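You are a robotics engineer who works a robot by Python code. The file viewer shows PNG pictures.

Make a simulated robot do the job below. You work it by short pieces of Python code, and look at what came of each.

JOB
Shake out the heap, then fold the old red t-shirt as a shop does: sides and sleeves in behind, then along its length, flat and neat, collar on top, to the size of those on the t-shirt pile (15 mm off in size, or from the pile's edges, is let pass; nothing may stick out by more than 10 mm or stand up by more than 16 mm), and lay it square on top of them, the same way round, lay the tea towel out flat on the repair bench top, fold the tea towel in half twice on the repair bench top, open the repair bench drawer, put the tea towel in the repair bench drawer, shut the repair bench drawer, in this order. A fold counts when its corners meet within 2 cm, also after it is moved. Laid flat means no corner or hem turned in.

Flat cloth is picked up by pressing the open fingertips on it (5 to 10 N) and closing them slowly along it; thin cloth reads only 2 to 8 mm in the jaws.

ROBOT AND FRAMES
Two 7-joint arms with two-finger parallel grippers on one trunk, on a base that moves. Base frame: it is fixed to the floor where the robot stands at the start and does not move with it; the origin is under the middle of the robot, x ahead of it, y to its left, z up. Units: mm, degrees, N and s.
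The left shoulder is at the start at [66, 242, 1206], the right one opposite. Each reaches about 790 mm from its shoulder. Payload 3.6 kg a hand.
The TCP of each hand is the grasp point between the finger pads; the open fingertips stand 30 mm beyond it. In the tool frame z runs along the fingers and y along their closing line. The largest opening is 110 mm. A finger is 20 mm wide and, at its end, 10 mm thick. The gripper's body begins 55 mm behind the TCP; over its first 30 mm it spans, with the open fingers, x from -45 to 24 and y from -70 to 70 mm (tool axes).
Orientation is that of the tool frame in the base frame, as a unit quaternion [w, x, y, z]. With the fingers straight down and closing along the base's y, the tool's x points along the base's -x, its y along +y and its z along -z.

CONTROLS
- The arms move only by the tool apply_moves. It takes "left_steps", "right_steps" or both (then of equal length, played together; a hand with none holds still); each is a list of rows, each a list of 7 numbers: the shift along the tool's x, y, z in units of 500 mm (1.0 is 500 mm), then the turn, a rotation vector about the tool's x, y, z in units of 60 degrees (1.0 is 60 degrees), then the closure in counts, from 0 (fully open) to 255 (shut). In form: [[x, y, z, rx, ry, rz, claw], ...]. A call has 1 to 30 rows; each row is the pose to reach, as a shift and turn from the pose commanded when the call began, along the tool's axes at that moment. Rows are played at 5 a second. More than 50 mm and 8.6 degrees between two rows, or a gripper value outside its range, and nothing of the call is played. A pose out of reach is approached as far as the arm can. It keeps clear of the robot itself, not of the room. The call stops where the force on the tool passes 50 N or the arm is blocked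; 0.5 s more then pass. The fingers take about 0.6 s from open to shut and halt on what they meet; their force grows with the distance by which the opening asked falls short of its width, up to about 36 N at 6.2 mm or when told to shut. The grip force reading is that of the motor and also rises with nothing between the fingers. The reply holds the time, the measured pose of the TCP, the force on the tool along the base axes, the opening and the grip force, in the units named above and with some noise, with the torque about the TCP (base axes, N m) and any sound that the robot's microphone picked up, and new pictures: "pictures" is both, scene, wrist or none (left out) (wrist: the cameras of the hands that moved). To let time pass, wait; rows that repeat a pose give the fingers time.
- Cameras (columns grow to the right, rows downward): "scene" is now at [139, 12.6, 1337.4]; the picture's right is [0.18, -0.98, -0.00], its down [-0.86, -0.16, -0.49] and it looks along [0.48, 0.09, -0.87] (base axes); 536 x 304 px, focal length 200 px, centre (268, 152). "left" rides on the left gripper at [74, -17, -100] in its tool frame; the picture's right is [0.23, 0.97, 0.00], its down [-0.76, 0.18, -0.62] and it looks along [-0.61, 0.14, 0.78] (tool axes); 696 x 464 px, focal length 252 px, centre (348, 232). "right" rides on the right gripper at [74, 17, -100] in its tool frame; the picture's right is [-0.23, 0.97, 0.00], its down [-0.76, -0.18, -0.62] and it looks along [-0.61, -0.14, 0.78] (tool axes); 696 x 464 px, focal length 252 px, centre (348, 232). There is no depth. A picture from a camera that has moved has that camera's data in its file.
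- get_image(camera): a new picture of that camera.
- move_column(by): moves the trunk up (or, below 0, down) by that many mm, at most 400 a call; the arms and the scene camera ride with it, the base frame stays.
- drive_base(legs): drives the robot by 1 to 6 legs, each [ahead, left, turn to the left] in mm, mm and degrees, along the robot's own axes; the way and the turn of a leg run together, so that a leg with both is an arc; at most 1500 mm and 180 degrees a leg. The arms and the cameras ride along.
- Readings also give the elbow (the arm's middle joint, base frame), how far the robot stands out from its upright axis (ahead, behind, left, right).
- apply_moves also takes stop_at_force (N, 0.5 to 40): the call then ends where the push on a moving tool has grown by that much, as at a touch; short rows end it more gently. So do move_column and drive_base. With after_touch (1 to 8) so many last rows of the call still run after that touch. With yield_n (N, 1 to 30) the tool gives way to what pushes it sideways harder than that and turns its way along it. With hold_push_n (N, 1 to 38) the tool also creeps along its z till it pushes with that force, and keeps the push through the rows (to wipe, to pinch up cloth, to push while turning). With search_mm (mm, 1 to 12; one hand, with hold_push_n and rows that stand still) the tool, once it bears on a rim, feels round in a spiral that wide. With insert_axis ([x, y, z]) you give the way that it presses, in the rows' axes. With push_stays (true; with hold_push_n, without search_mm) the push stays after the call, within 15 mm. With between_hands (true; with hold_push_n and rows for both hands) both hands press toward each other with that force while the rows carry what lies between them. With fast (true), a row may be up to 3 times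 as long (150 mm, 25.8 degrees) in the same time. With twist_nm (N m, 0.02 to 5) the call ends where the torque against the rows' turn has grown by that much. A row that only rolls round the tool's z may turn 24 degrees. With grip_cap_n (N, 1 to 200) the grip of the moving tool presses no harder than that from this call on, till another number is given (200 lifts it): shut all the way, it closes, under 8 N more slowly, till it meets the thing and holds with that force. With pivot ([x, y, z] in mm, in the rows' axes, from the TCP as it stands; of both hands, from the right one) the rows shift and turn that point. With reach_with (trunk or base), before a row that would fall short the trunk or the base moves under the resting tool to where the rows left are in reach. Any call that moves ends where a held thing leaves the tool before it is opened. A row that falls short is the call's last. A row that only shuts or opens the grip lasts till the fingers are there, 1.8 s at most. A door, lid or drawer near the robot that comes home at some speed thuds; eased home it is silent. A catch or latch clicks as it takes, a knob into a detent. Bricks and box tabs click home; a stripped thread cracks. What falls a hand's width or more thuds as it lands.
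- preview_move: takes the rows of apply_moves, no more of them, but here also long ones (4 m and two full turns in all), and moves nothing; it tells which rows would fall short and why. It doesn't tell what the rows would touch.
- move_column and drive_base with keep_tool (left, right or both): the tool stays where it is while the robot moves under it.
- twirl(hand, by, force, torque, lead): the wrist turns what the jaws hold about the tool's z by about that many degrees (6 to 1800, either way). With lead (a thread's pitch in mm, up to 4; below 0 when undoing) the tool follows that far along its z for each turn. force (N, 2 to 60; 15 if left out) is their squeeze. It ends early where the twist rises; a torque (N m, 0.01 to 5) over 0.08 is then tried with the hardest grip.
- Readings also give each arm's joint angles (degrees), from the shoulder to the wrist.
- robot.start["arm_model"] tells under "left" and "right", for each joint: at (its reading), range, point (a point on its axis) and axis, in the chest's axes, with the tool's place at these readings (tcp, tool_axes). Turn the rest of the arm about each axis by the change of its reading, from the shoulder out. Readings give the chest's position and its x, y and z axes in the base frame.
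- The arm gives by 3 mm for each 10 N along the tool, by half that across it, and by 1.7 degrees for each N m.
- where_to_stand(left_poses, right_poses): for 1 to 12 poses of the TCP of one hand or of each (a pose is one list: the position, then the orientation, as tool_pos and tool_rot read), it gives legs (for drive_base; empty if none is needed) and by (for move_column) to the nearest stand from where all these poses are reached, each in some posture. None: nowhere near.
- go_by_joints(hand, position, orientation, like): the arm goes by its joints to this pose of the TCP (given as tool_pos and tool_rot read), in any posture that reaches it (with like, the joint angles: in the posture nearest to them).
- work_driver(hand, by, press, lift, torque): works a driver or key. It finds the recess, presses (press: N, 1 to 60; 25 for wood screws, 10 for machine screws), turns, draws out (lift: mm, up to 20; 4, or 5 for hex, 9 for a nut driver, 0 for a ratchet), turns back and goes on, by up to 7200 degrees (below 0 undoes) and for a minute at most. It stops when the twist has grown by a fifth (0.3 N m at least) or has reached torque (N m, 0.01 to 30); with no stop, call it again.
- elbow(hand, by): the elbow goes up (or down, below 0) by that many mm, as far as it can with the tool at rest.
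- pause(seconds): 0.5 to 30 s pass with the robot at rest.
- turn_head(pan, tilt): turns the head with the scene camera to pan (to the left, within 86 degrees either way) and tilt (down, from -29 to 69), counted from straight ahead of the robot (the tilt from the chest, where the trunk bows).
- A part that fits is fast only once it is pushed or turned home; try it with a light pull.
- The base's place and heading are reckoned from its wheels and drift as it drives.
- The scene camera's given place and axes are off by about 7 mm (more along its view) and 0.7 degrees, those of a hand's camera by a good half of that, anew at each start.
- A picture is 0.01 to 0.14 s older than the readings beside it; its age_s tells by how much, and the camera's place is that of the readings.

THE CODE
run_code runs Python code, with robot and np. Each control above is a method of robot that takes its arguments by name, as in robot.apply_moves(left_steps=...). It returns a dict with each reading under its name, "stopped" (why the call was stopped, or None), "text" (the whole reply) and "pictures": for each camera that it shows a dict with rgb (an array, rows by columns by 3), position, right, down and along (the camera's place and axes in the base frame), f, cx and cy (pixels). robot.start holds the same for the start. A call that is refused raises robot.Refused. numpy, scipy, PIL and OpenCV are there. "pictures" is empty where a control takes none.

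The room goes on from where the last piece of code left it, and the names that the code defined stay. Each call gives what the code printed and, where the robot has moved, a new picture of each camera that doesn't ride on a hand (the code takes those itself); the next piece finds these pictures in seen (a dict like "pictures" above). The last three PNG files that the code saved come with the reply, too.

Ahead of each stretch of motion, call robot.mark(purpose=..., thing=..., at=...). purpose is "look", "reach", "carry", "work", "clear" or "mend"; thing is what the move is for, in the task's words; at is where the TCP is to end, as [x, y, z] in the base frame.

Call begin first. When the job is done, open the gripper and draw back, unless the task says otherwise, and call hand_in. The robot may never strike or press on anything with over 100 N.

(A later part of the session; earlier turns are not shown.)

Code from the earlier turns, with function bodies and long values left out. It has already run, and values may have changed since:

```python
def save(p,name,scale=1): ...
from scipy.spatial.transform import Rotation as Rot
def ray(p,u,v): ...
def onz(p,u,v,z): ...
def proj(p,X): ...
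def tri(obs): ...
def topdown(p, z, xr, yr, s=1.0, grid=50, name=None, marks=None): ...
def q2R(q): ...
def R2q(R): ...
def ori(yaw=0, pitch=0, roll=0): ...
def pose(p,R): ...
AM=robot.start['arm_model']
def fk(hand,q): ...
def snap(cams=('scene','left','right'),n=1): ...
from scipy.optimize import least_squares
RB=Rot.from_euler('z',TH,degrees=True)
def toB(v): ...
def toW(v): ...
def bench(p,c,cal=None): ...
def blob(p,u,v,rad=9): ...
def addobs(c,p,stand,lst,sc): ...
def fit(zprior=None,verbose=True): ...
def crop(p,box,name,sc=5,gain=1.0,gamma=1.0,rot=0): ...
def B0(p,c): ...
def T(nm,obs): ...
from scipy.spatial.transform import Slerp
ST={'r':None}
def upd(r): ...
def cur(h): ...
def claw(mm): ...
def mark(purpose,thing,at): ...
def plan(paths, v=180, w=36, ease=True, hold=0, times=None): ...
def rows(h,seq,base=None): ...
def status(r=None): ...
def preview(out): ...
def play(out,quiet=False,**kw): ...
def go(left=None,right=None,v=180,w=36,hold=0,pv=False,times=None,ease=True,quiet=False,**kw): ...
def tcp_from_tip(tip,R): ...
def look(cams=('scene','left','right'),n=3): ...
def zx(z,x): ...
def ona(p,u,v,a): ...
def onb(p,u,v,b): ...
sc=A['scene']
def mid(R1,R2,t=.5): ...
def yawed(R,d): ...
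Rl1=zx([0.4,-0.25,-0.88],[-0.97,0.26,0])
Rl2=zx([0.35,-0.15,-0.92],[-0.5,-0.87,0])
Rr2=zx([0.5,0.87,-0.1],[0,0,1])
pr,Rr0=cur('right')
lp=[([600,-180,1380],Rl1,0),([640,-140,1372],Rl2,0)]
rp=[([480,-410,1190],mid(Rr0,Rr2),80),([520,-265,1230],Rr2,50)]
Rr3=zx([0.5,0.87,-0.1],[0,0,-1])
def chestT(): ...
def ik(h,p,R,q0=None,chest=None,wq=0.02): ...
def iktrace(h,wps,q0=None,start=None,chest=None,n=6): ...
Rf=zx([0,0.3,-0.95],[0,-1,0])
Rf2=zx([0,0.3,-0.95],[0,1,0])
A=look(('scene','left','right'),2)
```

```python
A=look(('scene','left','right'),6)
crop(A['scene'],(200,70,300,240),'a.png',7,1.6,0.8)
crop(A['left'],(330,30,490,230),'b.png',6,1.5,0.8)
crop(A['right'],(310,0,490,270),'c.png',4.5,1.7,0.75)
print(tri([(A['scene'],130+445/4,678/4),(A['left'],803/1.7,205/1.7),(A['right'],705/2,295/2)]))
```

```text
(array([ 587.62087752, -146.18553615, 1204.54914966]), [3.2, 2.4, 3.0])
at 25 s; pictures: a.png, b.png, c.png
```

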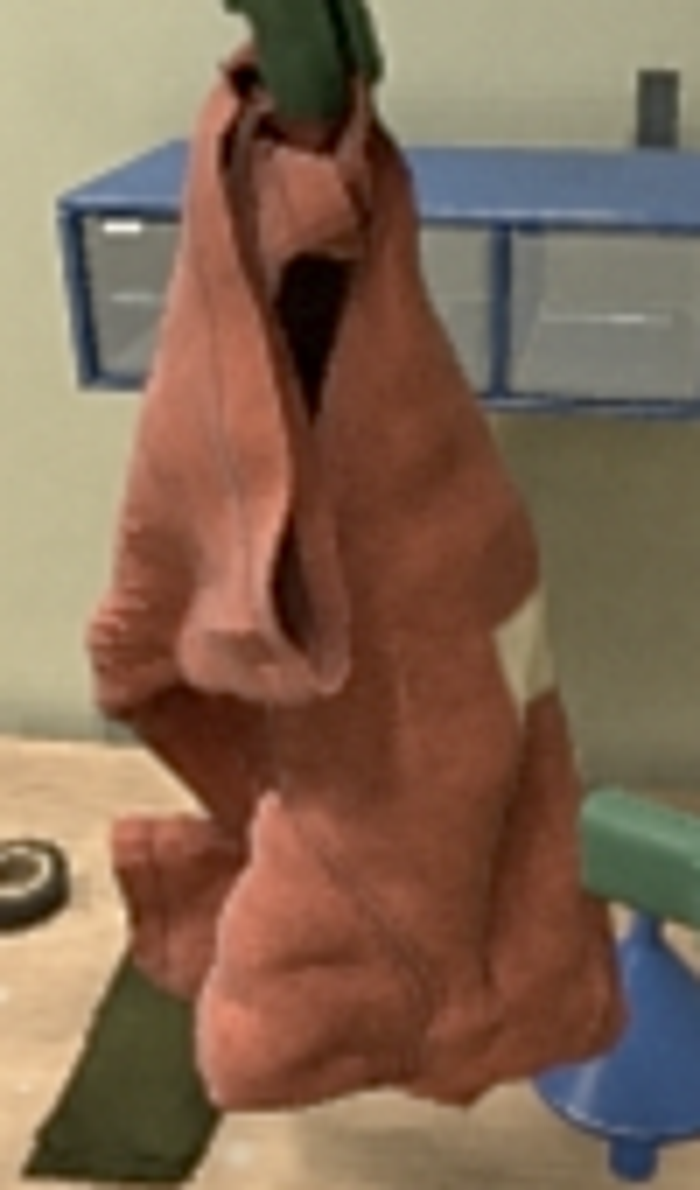

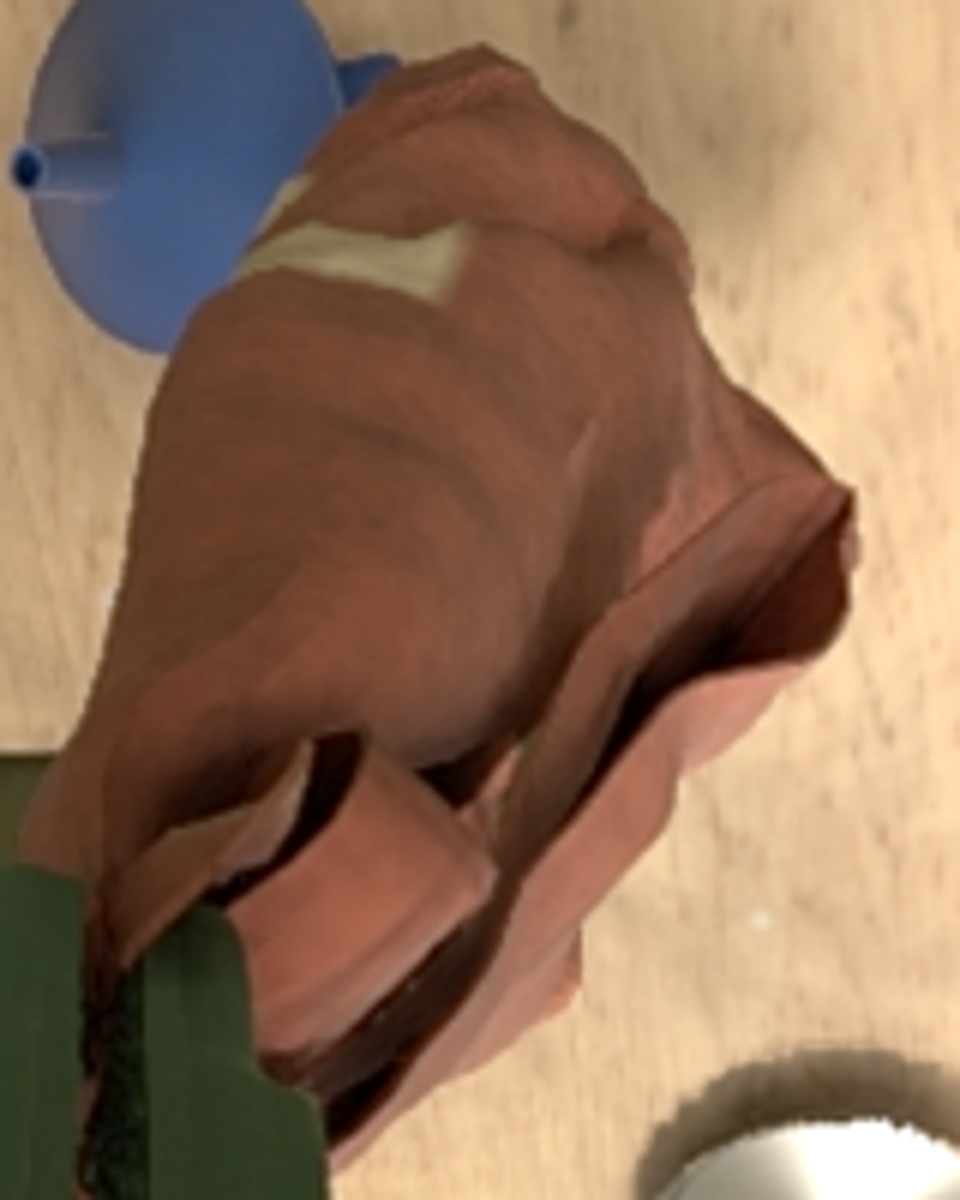

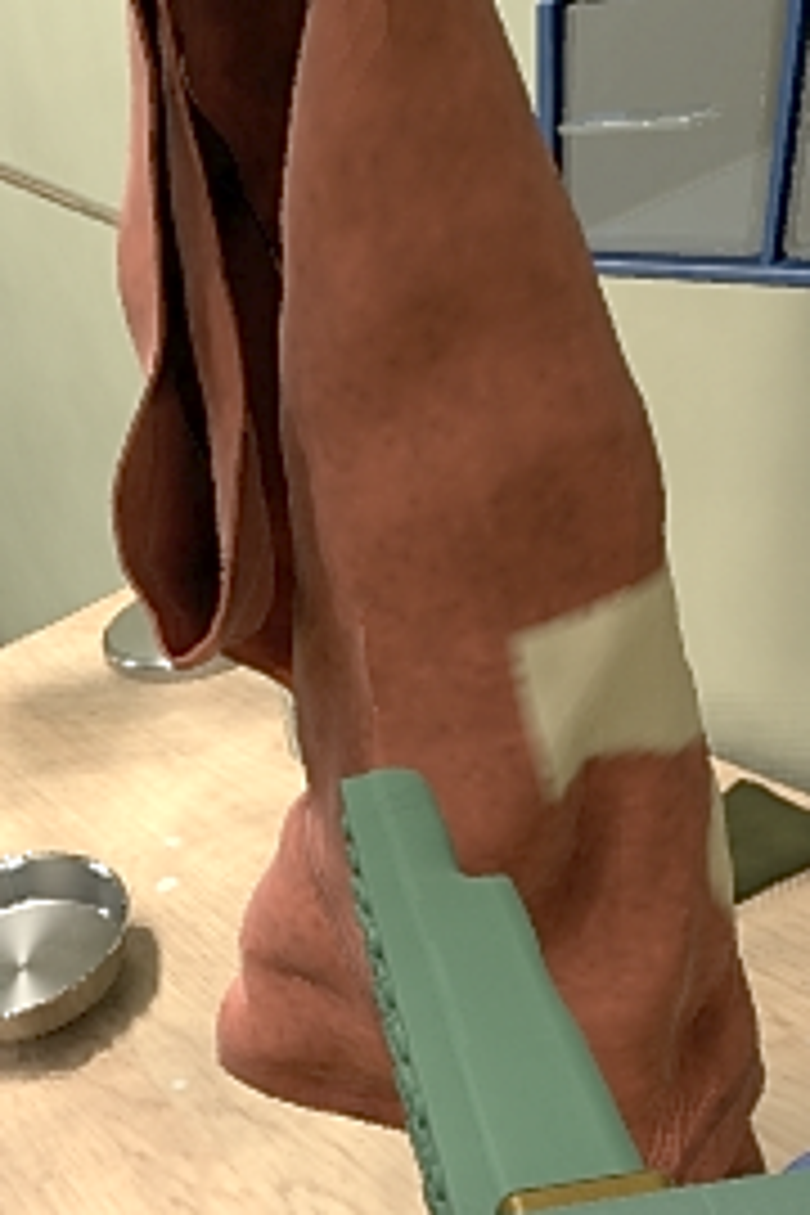

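```python
X0=np.array([587.6,-146.2,1204.5])
def onray(p,u,v,X):
    o,d=ray(p,u,v); return o+d*((np.asarray(X)-o)@d)
Xc=onray(A['right'],310+180/4.5,662/4.5,X0); print(Xc)
Rr=zx([0.53,0.85,-0.05],[0,0,1]); zr=Rr.apply([0,0,1])
tip=Xc+[0,0,14]+zr*20
g=tcp_from_tip(tip,Rr)
mark("reach","old red t-shirt",g)
go(right=[(g-zr*45,Rr,36),(g,Rr,34)],v=[110,70])
A=look(('scene','left','right'),3)
crop(A['scene'],(200,70,330,240),'a.png',6,1.6,0.8)
crop(A['left'],(380,0,560,200),'b.png',5,1.5,0.8)
crop(A['right'],(260,60,460,300),'c.png',4.5,1.7,0.75)
```

```text
[ 586.84879308 -144.04102819 1208.05369407]
left [ 639.2 -139.9 1371.9] z [ 0.36 -0.15 -0.92] x [-0.48 -0.87 -0.04] F [ 0.   0.1 -0.2] w 3.8 g 21.9 elb [ 381.   72. 1427.] q [ 146.   21. -104.   68.  156. -109.  143.]
right [ 555.1 -196.6 1225.4] z [ 0.53  0.85 -0.05] x [0.03 0.04 1.  ] F [-0.7  3.   0.4] w 37.1 g 0.0 elb [ 442. -591. 1063.] q [  65.   21.  -51.  129. -164.   61.   19.]
stopped: None clock 26.6 chest [ 158. -256. 1208.] ['right hand out of reach, approached as far as the arm can: row 5 (row 5: joint 5 at its end (1 is at the shoulder); short by 18.0 mm and 0.0 degrees)']
at 27 s; pictures: scene, a.png, b.png, c.png
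```

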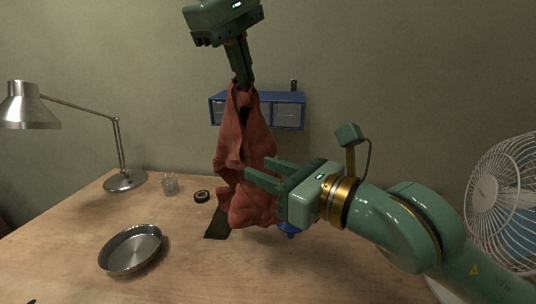

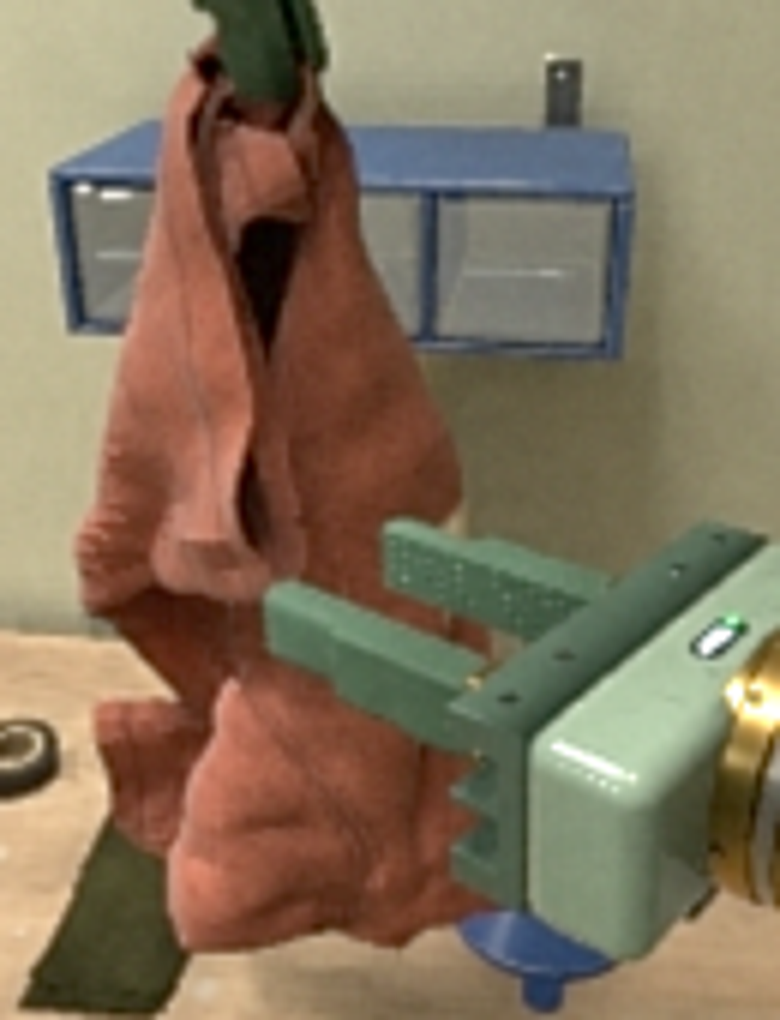

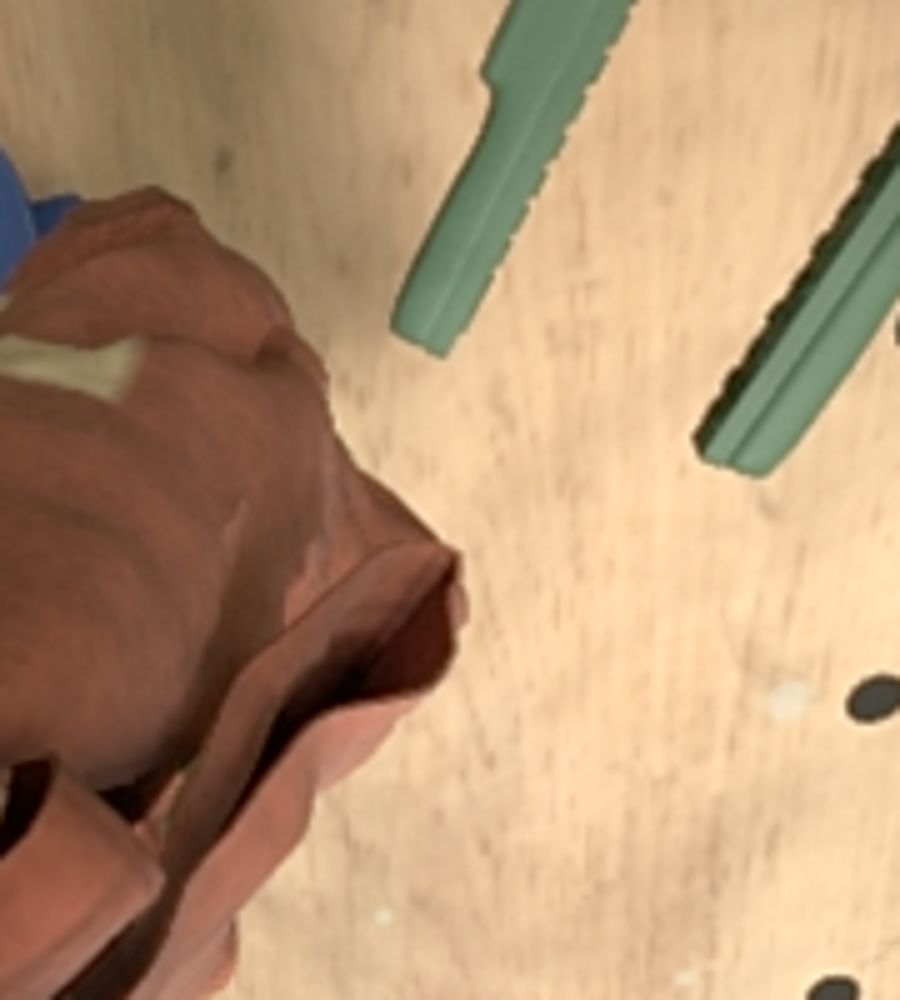

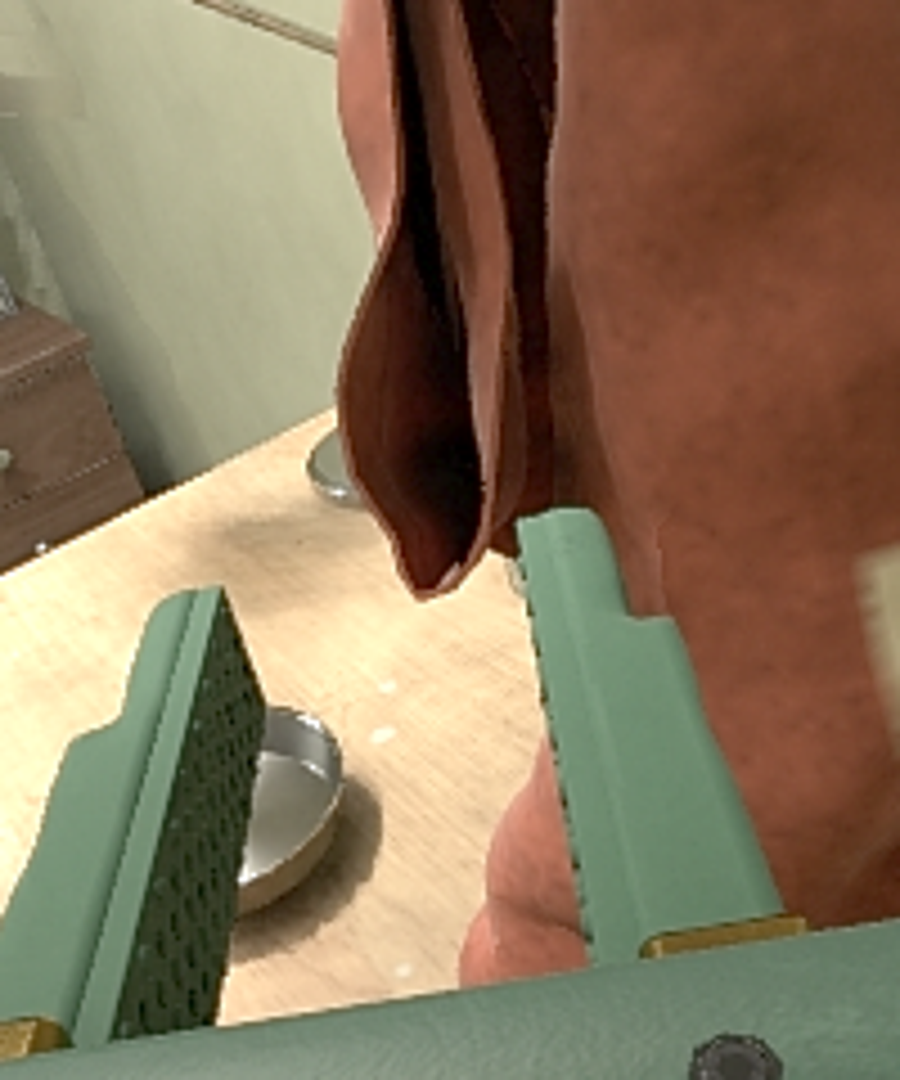

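```python
X1,e=tri([(A['left'],380+457/5,552/5),(A['right'],260+420/4.5,60+598/4.5)]); print(X1,e)
for pz in (-0.15,-0.25,-0.35):
    Rr=zx([0.53,0.85,pz],[0,0,1]); zr=Rr.apply([0,0,1])
    tip=X1+[0,0,13]+np.array([0.53,0.85,0])*20
    g=tcp_from_tip(tip,Rr)
    print(pz,g); iktrace('right',[(g,Rr)]); go(right=[(g,Rr,34)],v=70,pv=True)
```

```text
[ 585.08517007 -156.39587752 1214.22636481] [4.2, 4.2]
-0.15 [ 579.98715979 -164.57193176 1231.66919791]
right [ 580. -165. 1232.] q [  73.   16.  -53.  119. -160.   65.   17.] err 0.0 elb [ 464. -561. 1095.] wr [ 481. -324. 1260.]
rows 3
PREVIEW every row is in reach
-0.25 [ 580.28452567 -164.0950242  1234.49081971]
right [ 580. -164. 1234.] q [  78.   16.  -54.  118. -156.   70.   15.] err 0.0 elb [ 472. -560. 1119.] wr [ 483. -320. 1281.]
rows 4
PREVIEW every row is in reach
-0.35 [ 580.70049898 -163.42789719 1237.12190232]
right [ 581. -163. 1237.] q [  82.   16.  -55.  115. -152.   75.   13.] err 0.0 elb [ 478. -558. 1141.] wr [ 486. -316. 1300.]
rows 4
PREVIEW every row is in reach
at 27 s; pictures: scene
```

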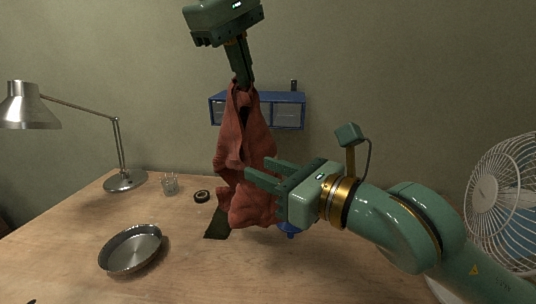

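```python
Rr=zx([0.53,0.85,-0.22],[0,0,1]); zr=Rr.apply([0,0,1])
tip=np.array([586,-149,1209])+[0,0,11]+np.array([0.53,0.85,0])*21
g=tcp_from_tip(tip,Rr)
r=go(right=[(g,Rr,33)],v=60,pv=True)
if 'every row is in reach' in r['text']:
    mark("reach","old red t-shirt",g)
    go(right=[(g,Rr,33)],v=60)
A=look(('scene','left','right'),3)
crop(A['scene'],(200,70,330,240),'a.png',6,1.6,0.8)
crop(A['left'],(380,20,560,220),'b.png',5,1.5,0.8)
crop(A['right'],(260,60,460,300),'c.png',4.5,1.7,0.75)
```

```text
rows 5
PREVIEW every row is in reach
left [ 639.4 -139.9 1371.8] z [ 0.36 -0.15 -0.92] x [-0.48 -0.87 -0.04] F [-0.1  0.1 -0.2] w 3.8 g 22.2 elb [ 381.   72. 1427.] q [ 146.   21. -104.   68.  156. -109.  143.]
right [ 581.7 -155.8 1225.8] z [ 0.52  0.83 -0.21] x [0.11 0.18 0.98] F [-0.6  2.8  0.3] w 34.2 g 0.1 elb [ 470. -553. 1106.] q [  75.   15.  -55.  118. -159.   68.   16.]
stopped: None clock 27.9 chest [ 158. -256. 1208.] []
at 28 s; pictures: scene, a.png, b.png, c.png
```

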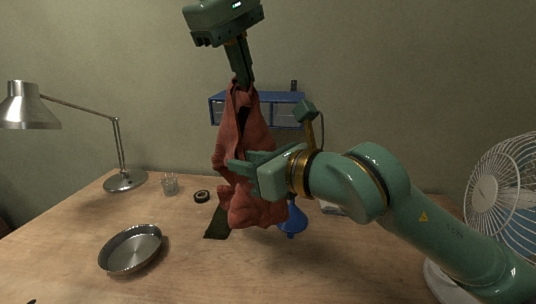

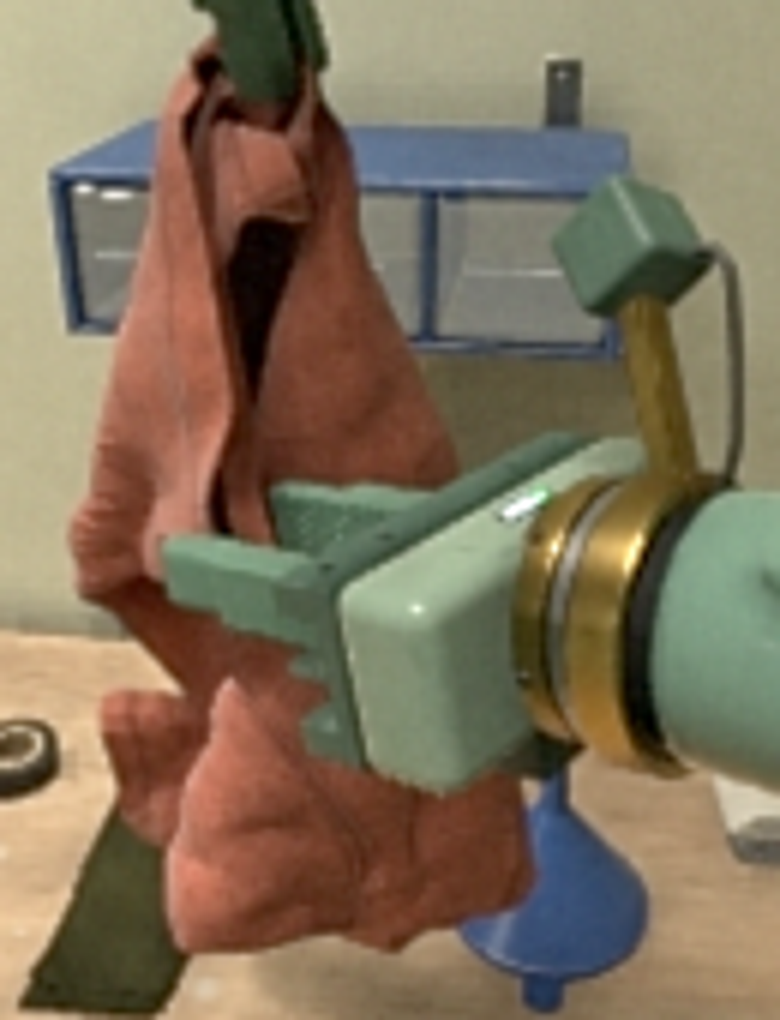

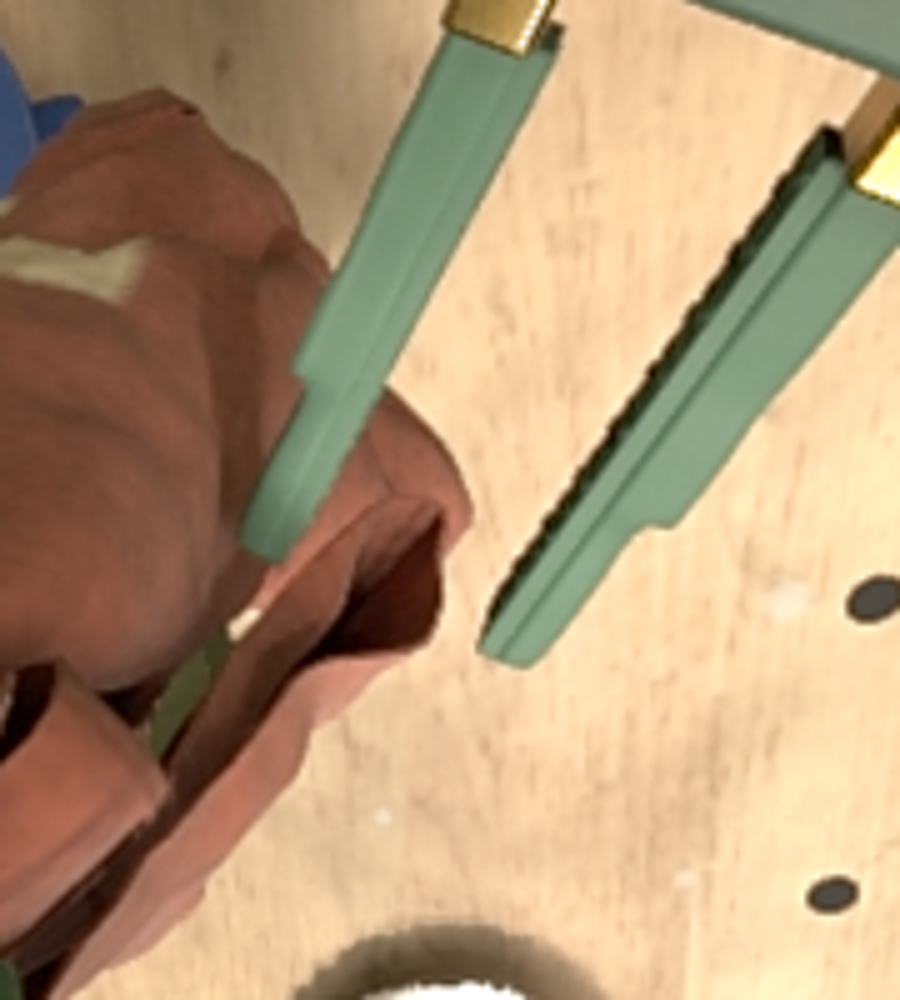

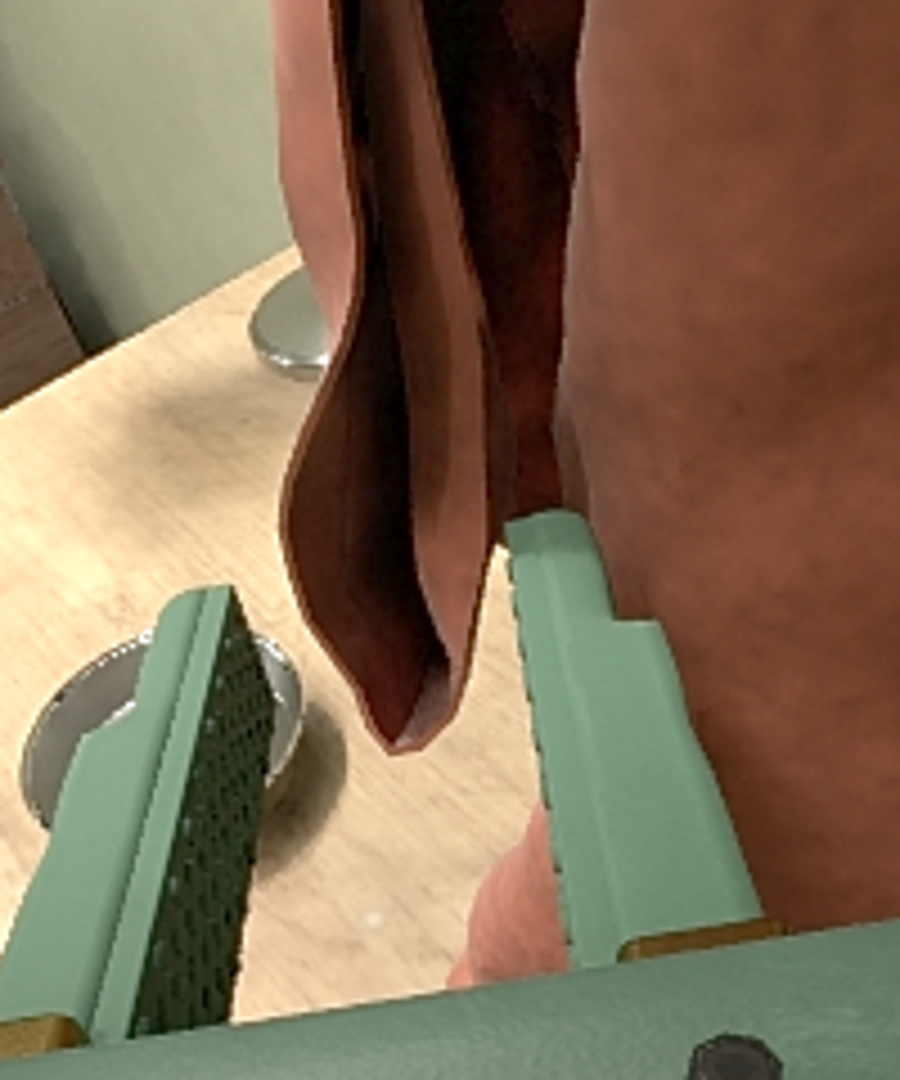

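```python
p,R=cur('right')
mark("reach","old red t-shirt",p+zr*10)
go(right=[(p+zr*10+[0,0,-1],R,20),(None,None,0)],times=[0.4,0.4],hold=2,ease=False)
A=look(('left','right'),2)
crop(A['left'],(380,20,560,220),'b.png',4,1.5,0.8)
crop(A['right'],(260,60,460,300),'c.png',4,1.7,0.75)
Rra=zx([0.55,0.65,-0.5],[0.8,0,0.6])
Rrb=zx([0.4,0.4,-0.82],[0.8,-0.6,0])
Rrc=zx([0.3,0.35,-0.89],[0,-1,0])
rp=[([590,-220,1290],Rra,0),([590,-270,1360],Rrb,0)]
Rl0=cur('left')[1]
lp=[([625,-95,1350],zx([0.35,-0.3,-0.89],[-0.9,-0.4,0]),0),([600,-110,1310],zx([0.3,-0.6,-0.74],[-1,0.2,0]),0)]
iktrace('left',lp);iktrace('right',rp+[([570,-310,1420],Rrc)])
go(left=lp,right=rp,pv=True)
```

```text
left [ 639.3 -139.9 1371.8] z [ 0.36 -0.15 -0.92] x [-0.48 -0.87 -0.04] F [0.  0.1 0. ] w 3.8 g 21.8 elb [ 381.   72. 1427.] q [ 146.   21. -104.   68.  156. -109.  143.]
right [ 586.7 -147.8 1222.7] z [ 0.52  0.83 -0.21] x [0.11 0.18 0.98] F [-0.7  2.6  0.4] w 2.9 g 9.6 elb [ 471. -546. 1104.] q [  75.   13.  -56.  116. -160.   67.   16.]
stopped: None clock 34.9 chest [ 158. -256. 1208.] []
left [ 625  -95 1350] q [ 138.   36.  -92.   81.  150. -108.  111.] err 0.0 elb [ 382.  145. 1381.] wr [ 559.  -38. 1519.]
left [ 600 -110 1310] q [122.  48. -77.  97. 144. -90.  81.] err 0.0 elb [ 383.  198. 1307.] wr [ 543.    4. 1451.]
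right [ 590 -220 1290] q [  90.   15.  -45.  111. -152.  103.   39.] err 0.0 elb [ 485. -556. 1188.] wr [ 484. -345. 1386.]
right [ 590 -270 1360] q [ 112.   12.  -47.   85. -148.  136.   61.] err 0.0 elb [ 472. -540. 1305.] wr [ 514. -346. 1516.]
right [ 570 -310 1420] q [ 124.   12.  -48.   71. -153.  155.   89.] err 0.0 elb [ 447. -541. 1360.] wr [ 513. -376. 1589.]
rows 14
PREVIEW every row is in reach
at 35 s; pictures: scene, b.png, c.png
```

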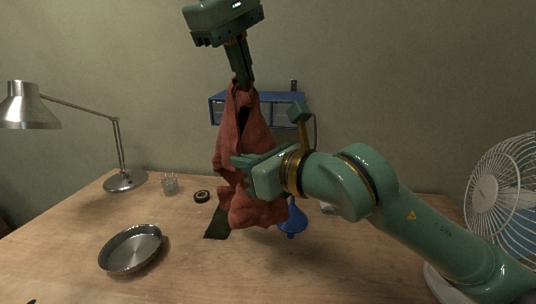

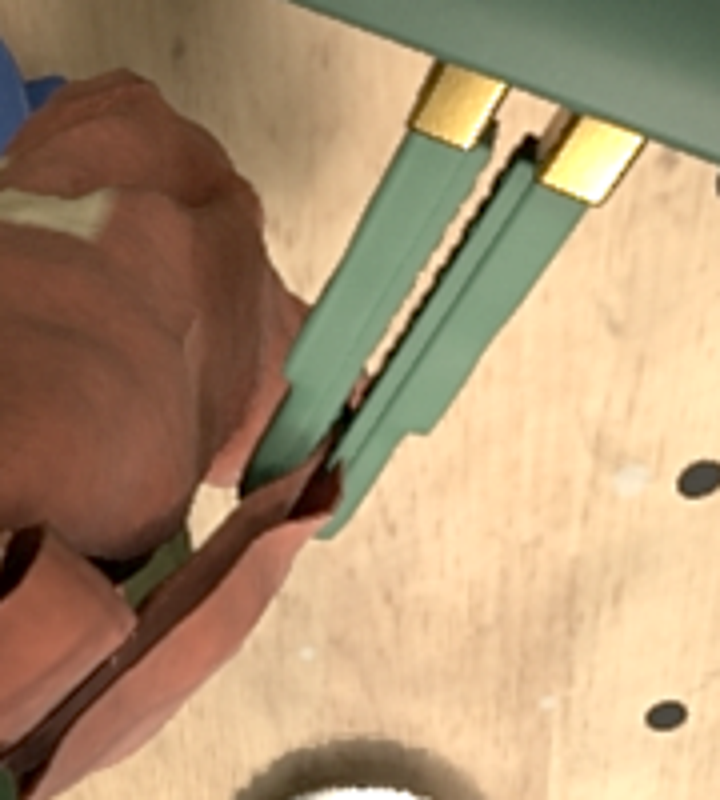

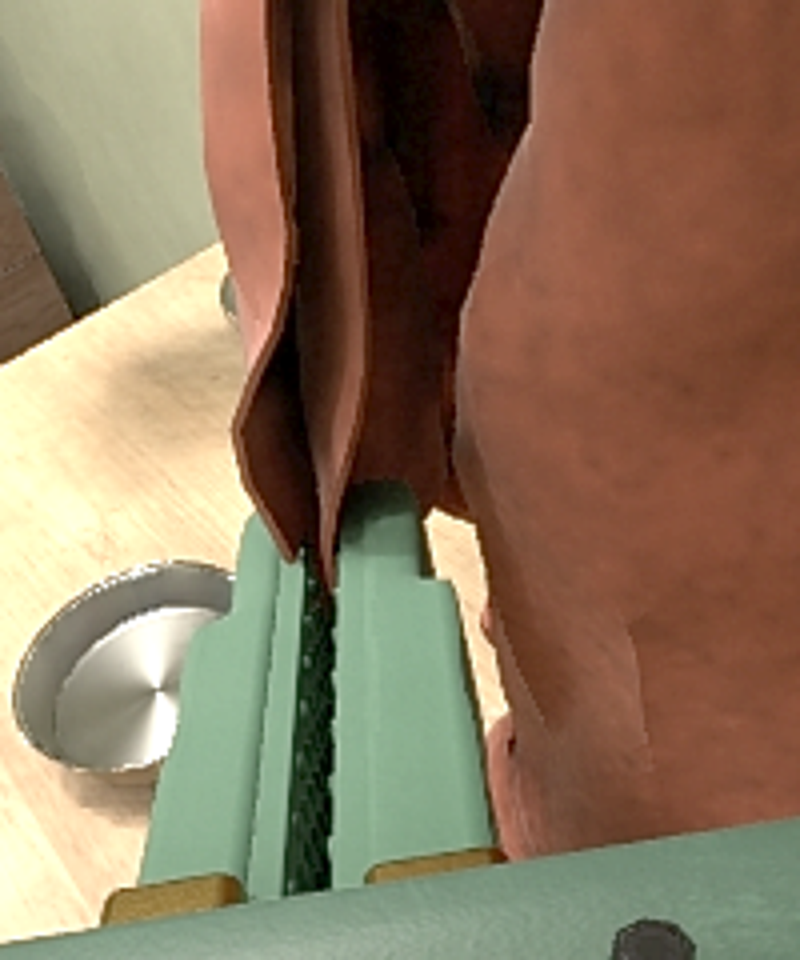

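```python
Rrc=zx([0.35,0.45,-0.82],[0,-1,0])
Rl3=zx([0.25,-0.85,-0.45],[0,0.3,-1])
lp2=[([590,-70,1315],zx([0.3,-0.68,-0.67],[-0.9,0.4,0]),45),([540,-40,1130],Rl3,50)]
rp2=[([585,-290,1395],zx([0.38,0.42,-0.82],[0.5,-0.85,0]),0),([570,-320,1430],Rrc,0)]
iktrace('left',lp+lp2);iktrace('right',rp+rp2)
r=go(left=lp+lp2,right=rp+rp2,pv=True)
if 'every row is in reach' in r['text']:
    mark("work","old red t-shirt",rp2[-1][0])
    go(left=lp+[([600,-110,1310],None,40)]+lp2,right=rp+[([589,-272,1364],None,0)]+rp2,times=[1.0,1.0,0.4,0.8,1.6],hold=2)
    A=look(('scene','left','right'),3)
    crop(A['scene'],(160,0,430,304),'a.png',4,1.4,0.8)
    crop(A['left'],(0,0,696,464),'b.png',1.7,1.3,0.85,180)
    crop(A['right'],(0,0,696,464),'c.png',1.5,1.3,0.85)
```

```text
left [ 625  -95 1350] q [ 138.   36.  -92.   81.  150. -108.  111.] err 0.0 elb [ 382.  145. 1381.] wr [ 559.  -38. 1519.]
left [ 600 -110 1310] q [122.  48. -77.  97. 144. -90.  81.] err 0.0 elb [ 383.  198. 1307.] wr [ 543.    4. 1451.]
left [ 590  -70 1315] q [117.  55. -72.  99. 147. -90.  66.] err 0.0 elb [ 360.  227. 1282.] wr [ 533.   59. 1442.]
left [ 540  -40 1130] q [ 74.  79. -62. 122. 145. -54. -39.] err 0.0 elb [ 256.  288. 1185.] wr [ 492.  122. 1216.]
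right [ 590 -220 1290] q [  90.   15.  -45.  111. -152.  103.   39.] err 0.0 elb [ 485. -556. 1188.] wr [ 484. -345. 1386.]
right [ 590 -270 1360] q [ 112.   12.  -47.   85. -148.  136.   61.] err 0.0 elb [ 472. -540. 1305.] wr [ 514. -346. 1516.]
right [ 585 -290 1395] q [ 116.   12.  -44.   80. -150.  142.   72.] err 0.0 elb [ 464. -543. 1324.] wr [ 513. -370. 1551.]
right [ 570 -320 1430] q [ 119.   14.  -40.   76. -154.  151.   91.] err 0.0 elb [ 455. -553. 1342.] wr [ 503. -406. 1586.]
rows 26
PREVIEW every row is in reach
left [ 539.4  -39.7 1130.5] z [ 0.25 -0.86 -0.45] x [-0.05  0.45 -0.89] F [-0.4 -0.1  0.4] w 49.8 g 0.1 elb [ 255.  287. 1179.] q [ 67.  79. -54. 122. 144. -55. -38.]
right [ 569.9 -320.8 1429.8] z [ 0.35  0.45 -0.82] x [ 0.18 -0.89 -0.42] F [ 0.3  1.2 -0.3] w 2.9 g 9.6 elb [ 442. -574. 1357.] q [ 123.   18.  -49.   77. -135.  138.  102.]
stopped: None clock 42.6 chest [ 158. -257. 1209.] []
at 44 s; pictures: scene, a.png, b.png, c.png
```

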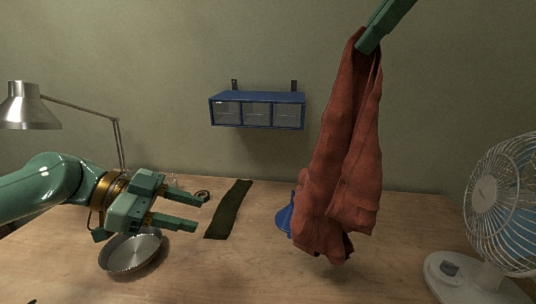

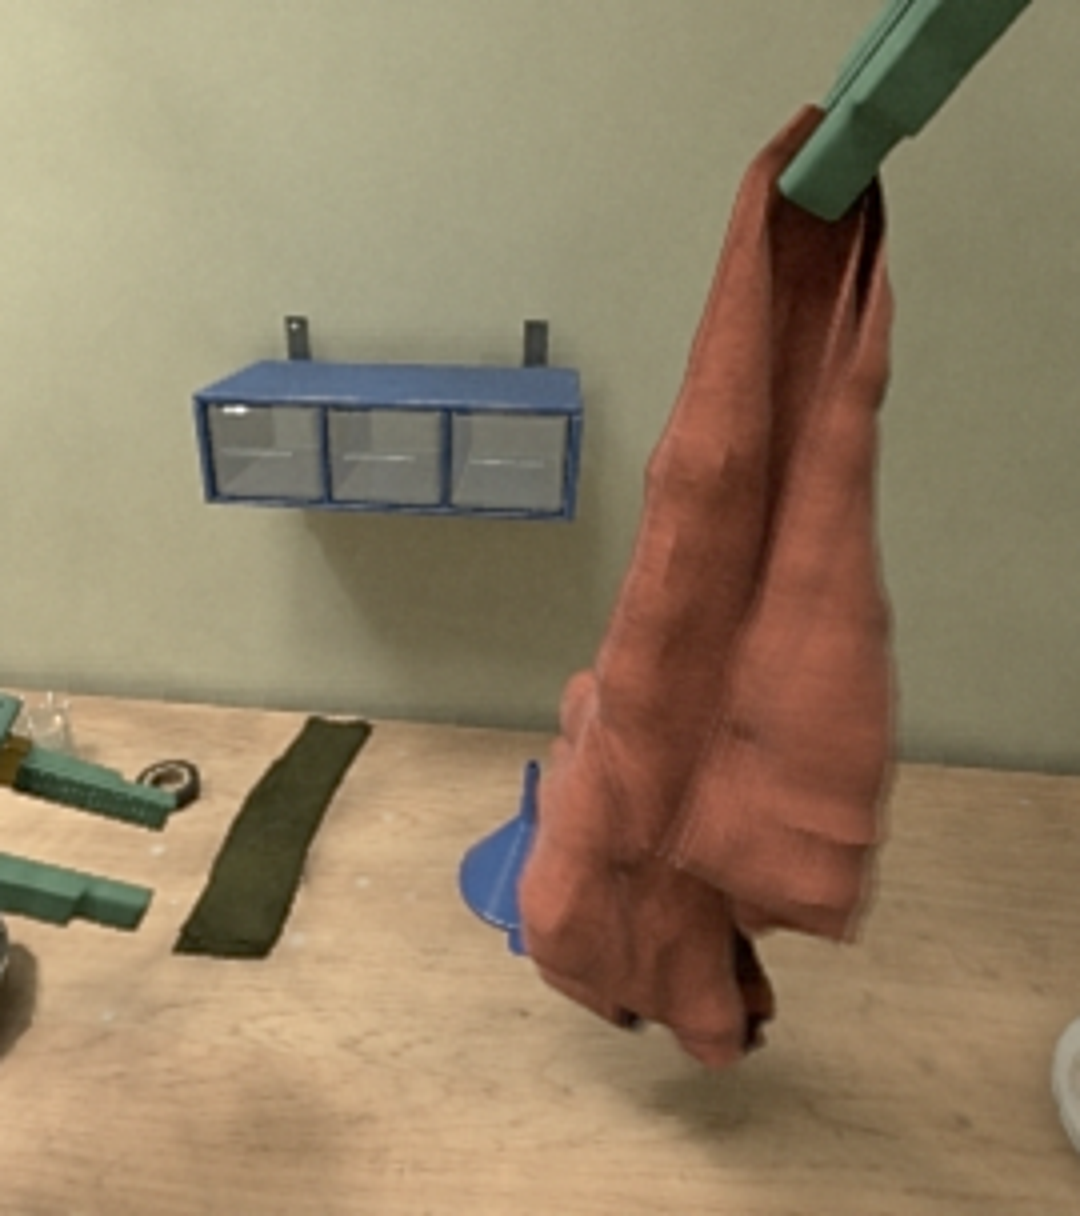

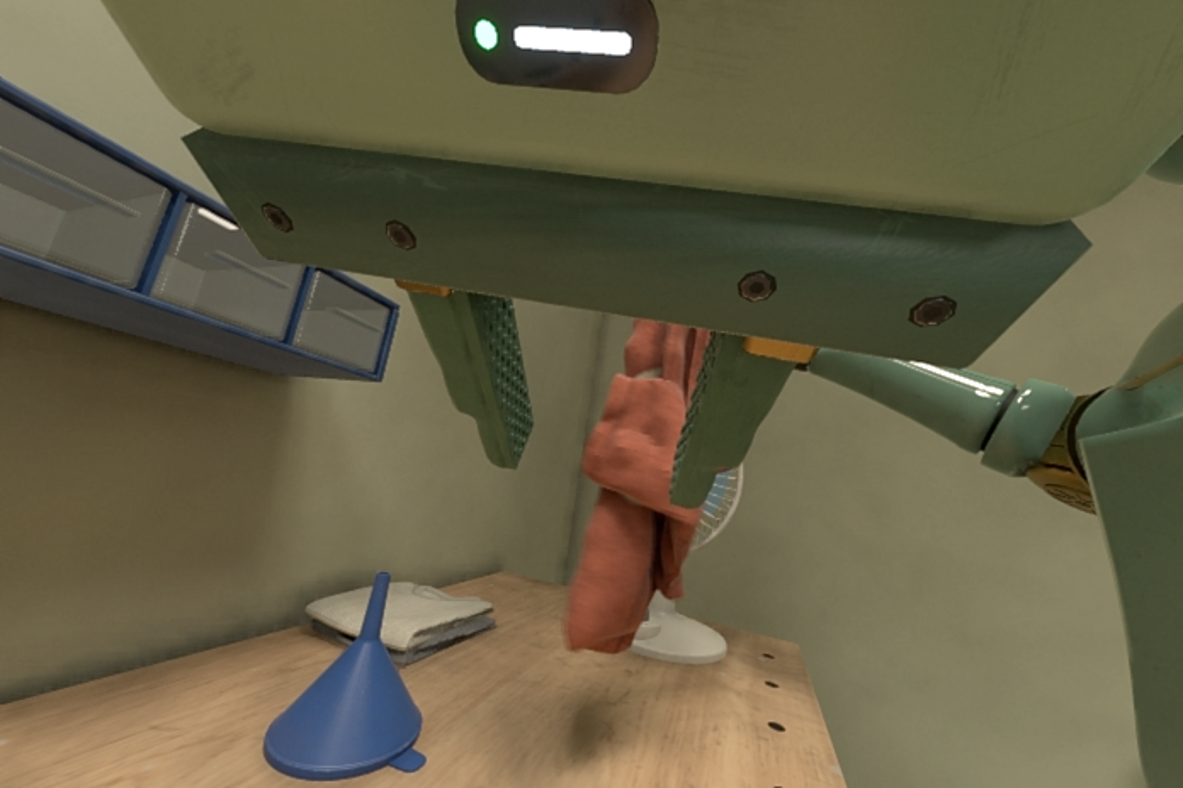

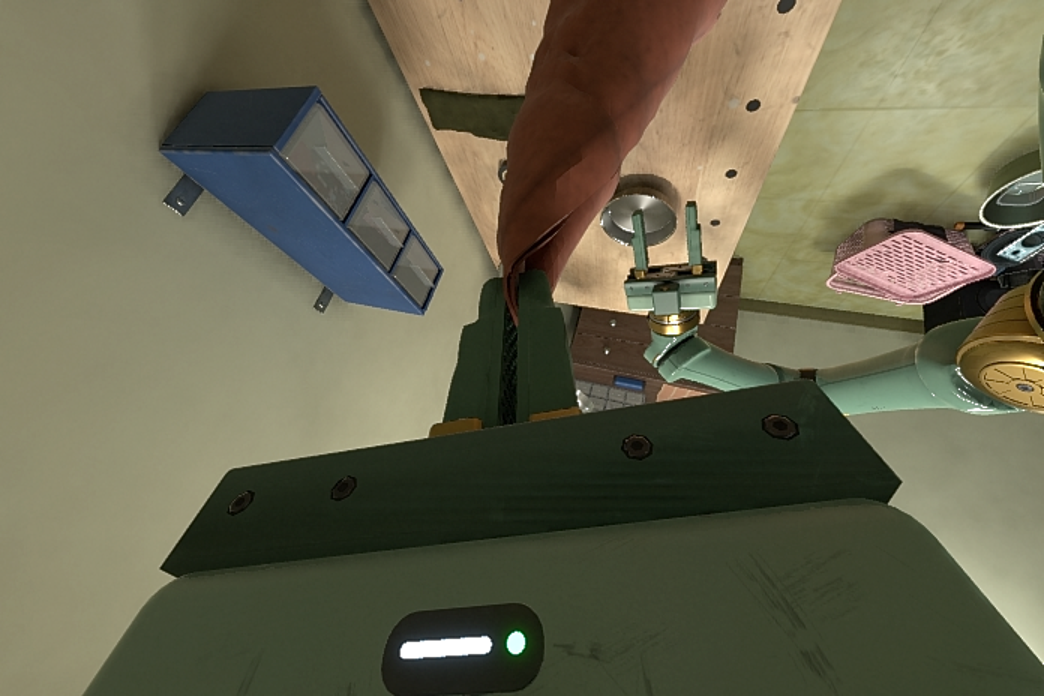

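```python
import time
time.sleep(2.0)
A=look(('scene','left','right'),1)
B=look(('scene','left'),1)
for c in('scene','left'): print(c,np.abs(A[c]['rgb'].astype(int)-B[c]['rgb']).max(2).__gt__(40).sum())
crop(B['scene'],(270,120,400,280),'a.png',7,1.5,0.8)
crop(B['left'],(260,60,390,290),'b.png',5,1.4,0.8,180)
```

```text
scene 0
left 0
at 44 s; pictures: a.png, b.png
```

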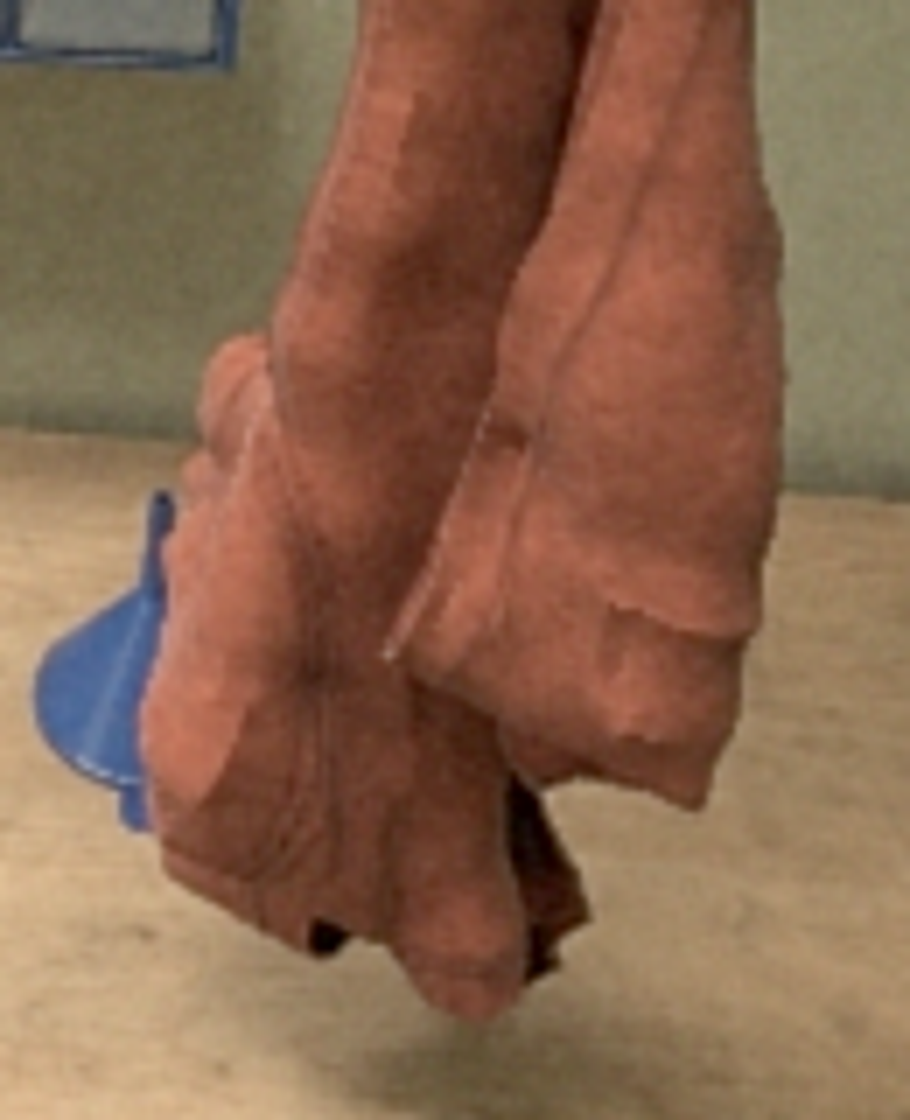

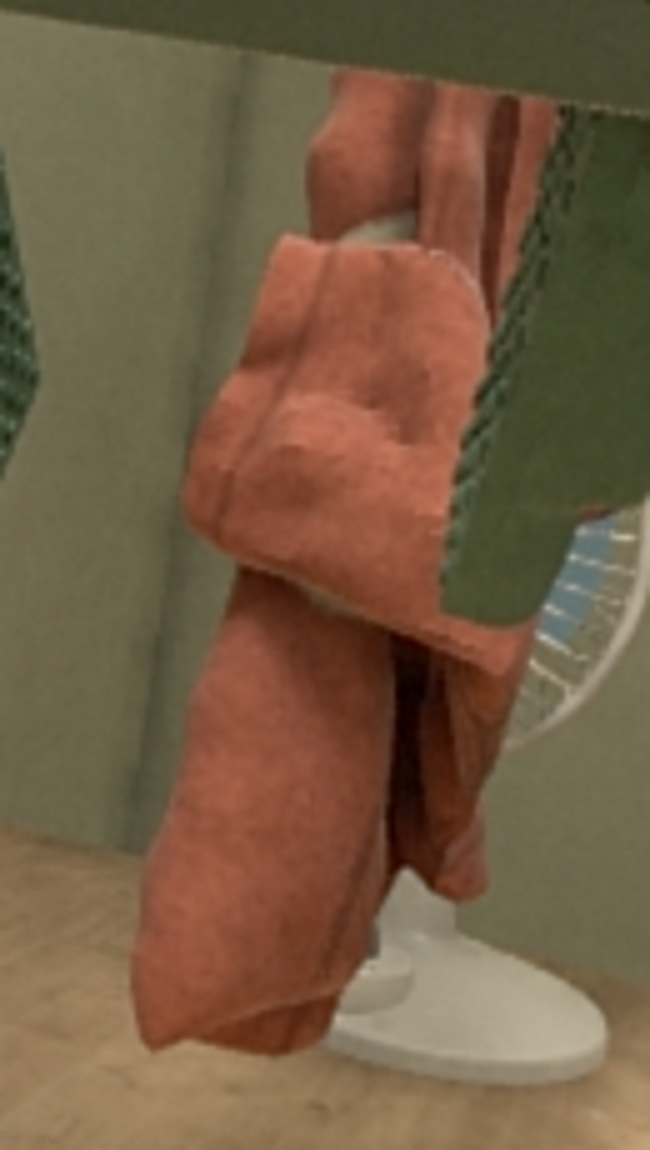

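```python
sc,lf=B['scene'],B['left']
def Ls(u,v): return (lf,390-u/5,290-v/5)
def Ss(u,v): return (sc,270+u/7,120+v/7)
U=T('underarm corner',[Ls(285,237),Ss(235,338)])
Tc=T('top corner',[Ls(188,515),Ss(185,480)])
T('top corner b',[Ls(188,515),Ss(168,545)])
Sh=T('shoulder',[Ls(515,675),Ss(185,800)])
T('lowest',[Ls(150,1048),Ss(480,1020)])
pr,Rr=cur('right'); tipR=pr+30*Rr.apply([0,0,1]); print('tipR',tipR)
```

```text
underarm corner [ 610.4 -258.8 1199.9] [1.3, 1.3]
top corner [ 630.8 -251.4 1125.4] [10.8, 10.8]
top corner b [ 622.3 -245.3 1118. ] [1.7, 1.7]
shoulder [ 539.  -253.3 1095.2] [7.8, 7.8]
lowest [ 638.4 -365.3  932.5] [18.4, 18.4]
tipR [ 580.53126347 -307.21522949 1405.27356729]
at 44 s; pictures: none, as the robot has not moved
```

```python
Rr=zx([0.35,0.45,-0.82],[0.92,0.05,0.39])
Rl=zx([0.12,-0.92,-0.38],[0,0.3,-1])
rp=[([600,-320,1430],Rr,0)]; lp=[([535,-140,1185],Rl,50)]
r=go(left=lp,right=rp,pv=True,w=30)
if 'every row is in reach' in r['text']:
    mark("reach","old red t-shirt",lp[-1][0])
    go(left=lp,right=rp,w=30,hold=2)
    time.sleep(2)
    B=look(('scene','left','right'),1)
    crop(B['scene'],(220,100,400,280),'a.png',6,1.5,0.8)
    crop(B['left'],(200,0,480,300),'b.png',3.5,1.4,0.8,180)
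    crop(B['right'],(0,0,696,464),'c.png',1.5,1.3,0.85)
```

```text
rows 16
PREVIEW every row is in reach
left [ 534.8 -140.7 1185.1] z [ 0.12 -0.92 -0.38] x [-0.01  0.38 -0.92] F [-0.4 -0.1 -0.2] w 49.8 g 0.1 elb [ 342.  248. 1167.] q [ 79.  62. -58. 122. 138. -55. -20.]
right [ 599.7 -320.8 1429.7] z [ 0.35  0.45 -0.82] x [0.91 0.04 0.41] F [ 0.1  1.3 -0.4] w 2.9 g 9.7 elb [ 426. -579. 1379.] q [ 130.   20.  -63.   69. -118.  123.   11.]
stopped: None clock 48.2 chest [ 158. -257. 1208.] []
at 50 s; pictures: scene, a.png, b.png, c.png
```

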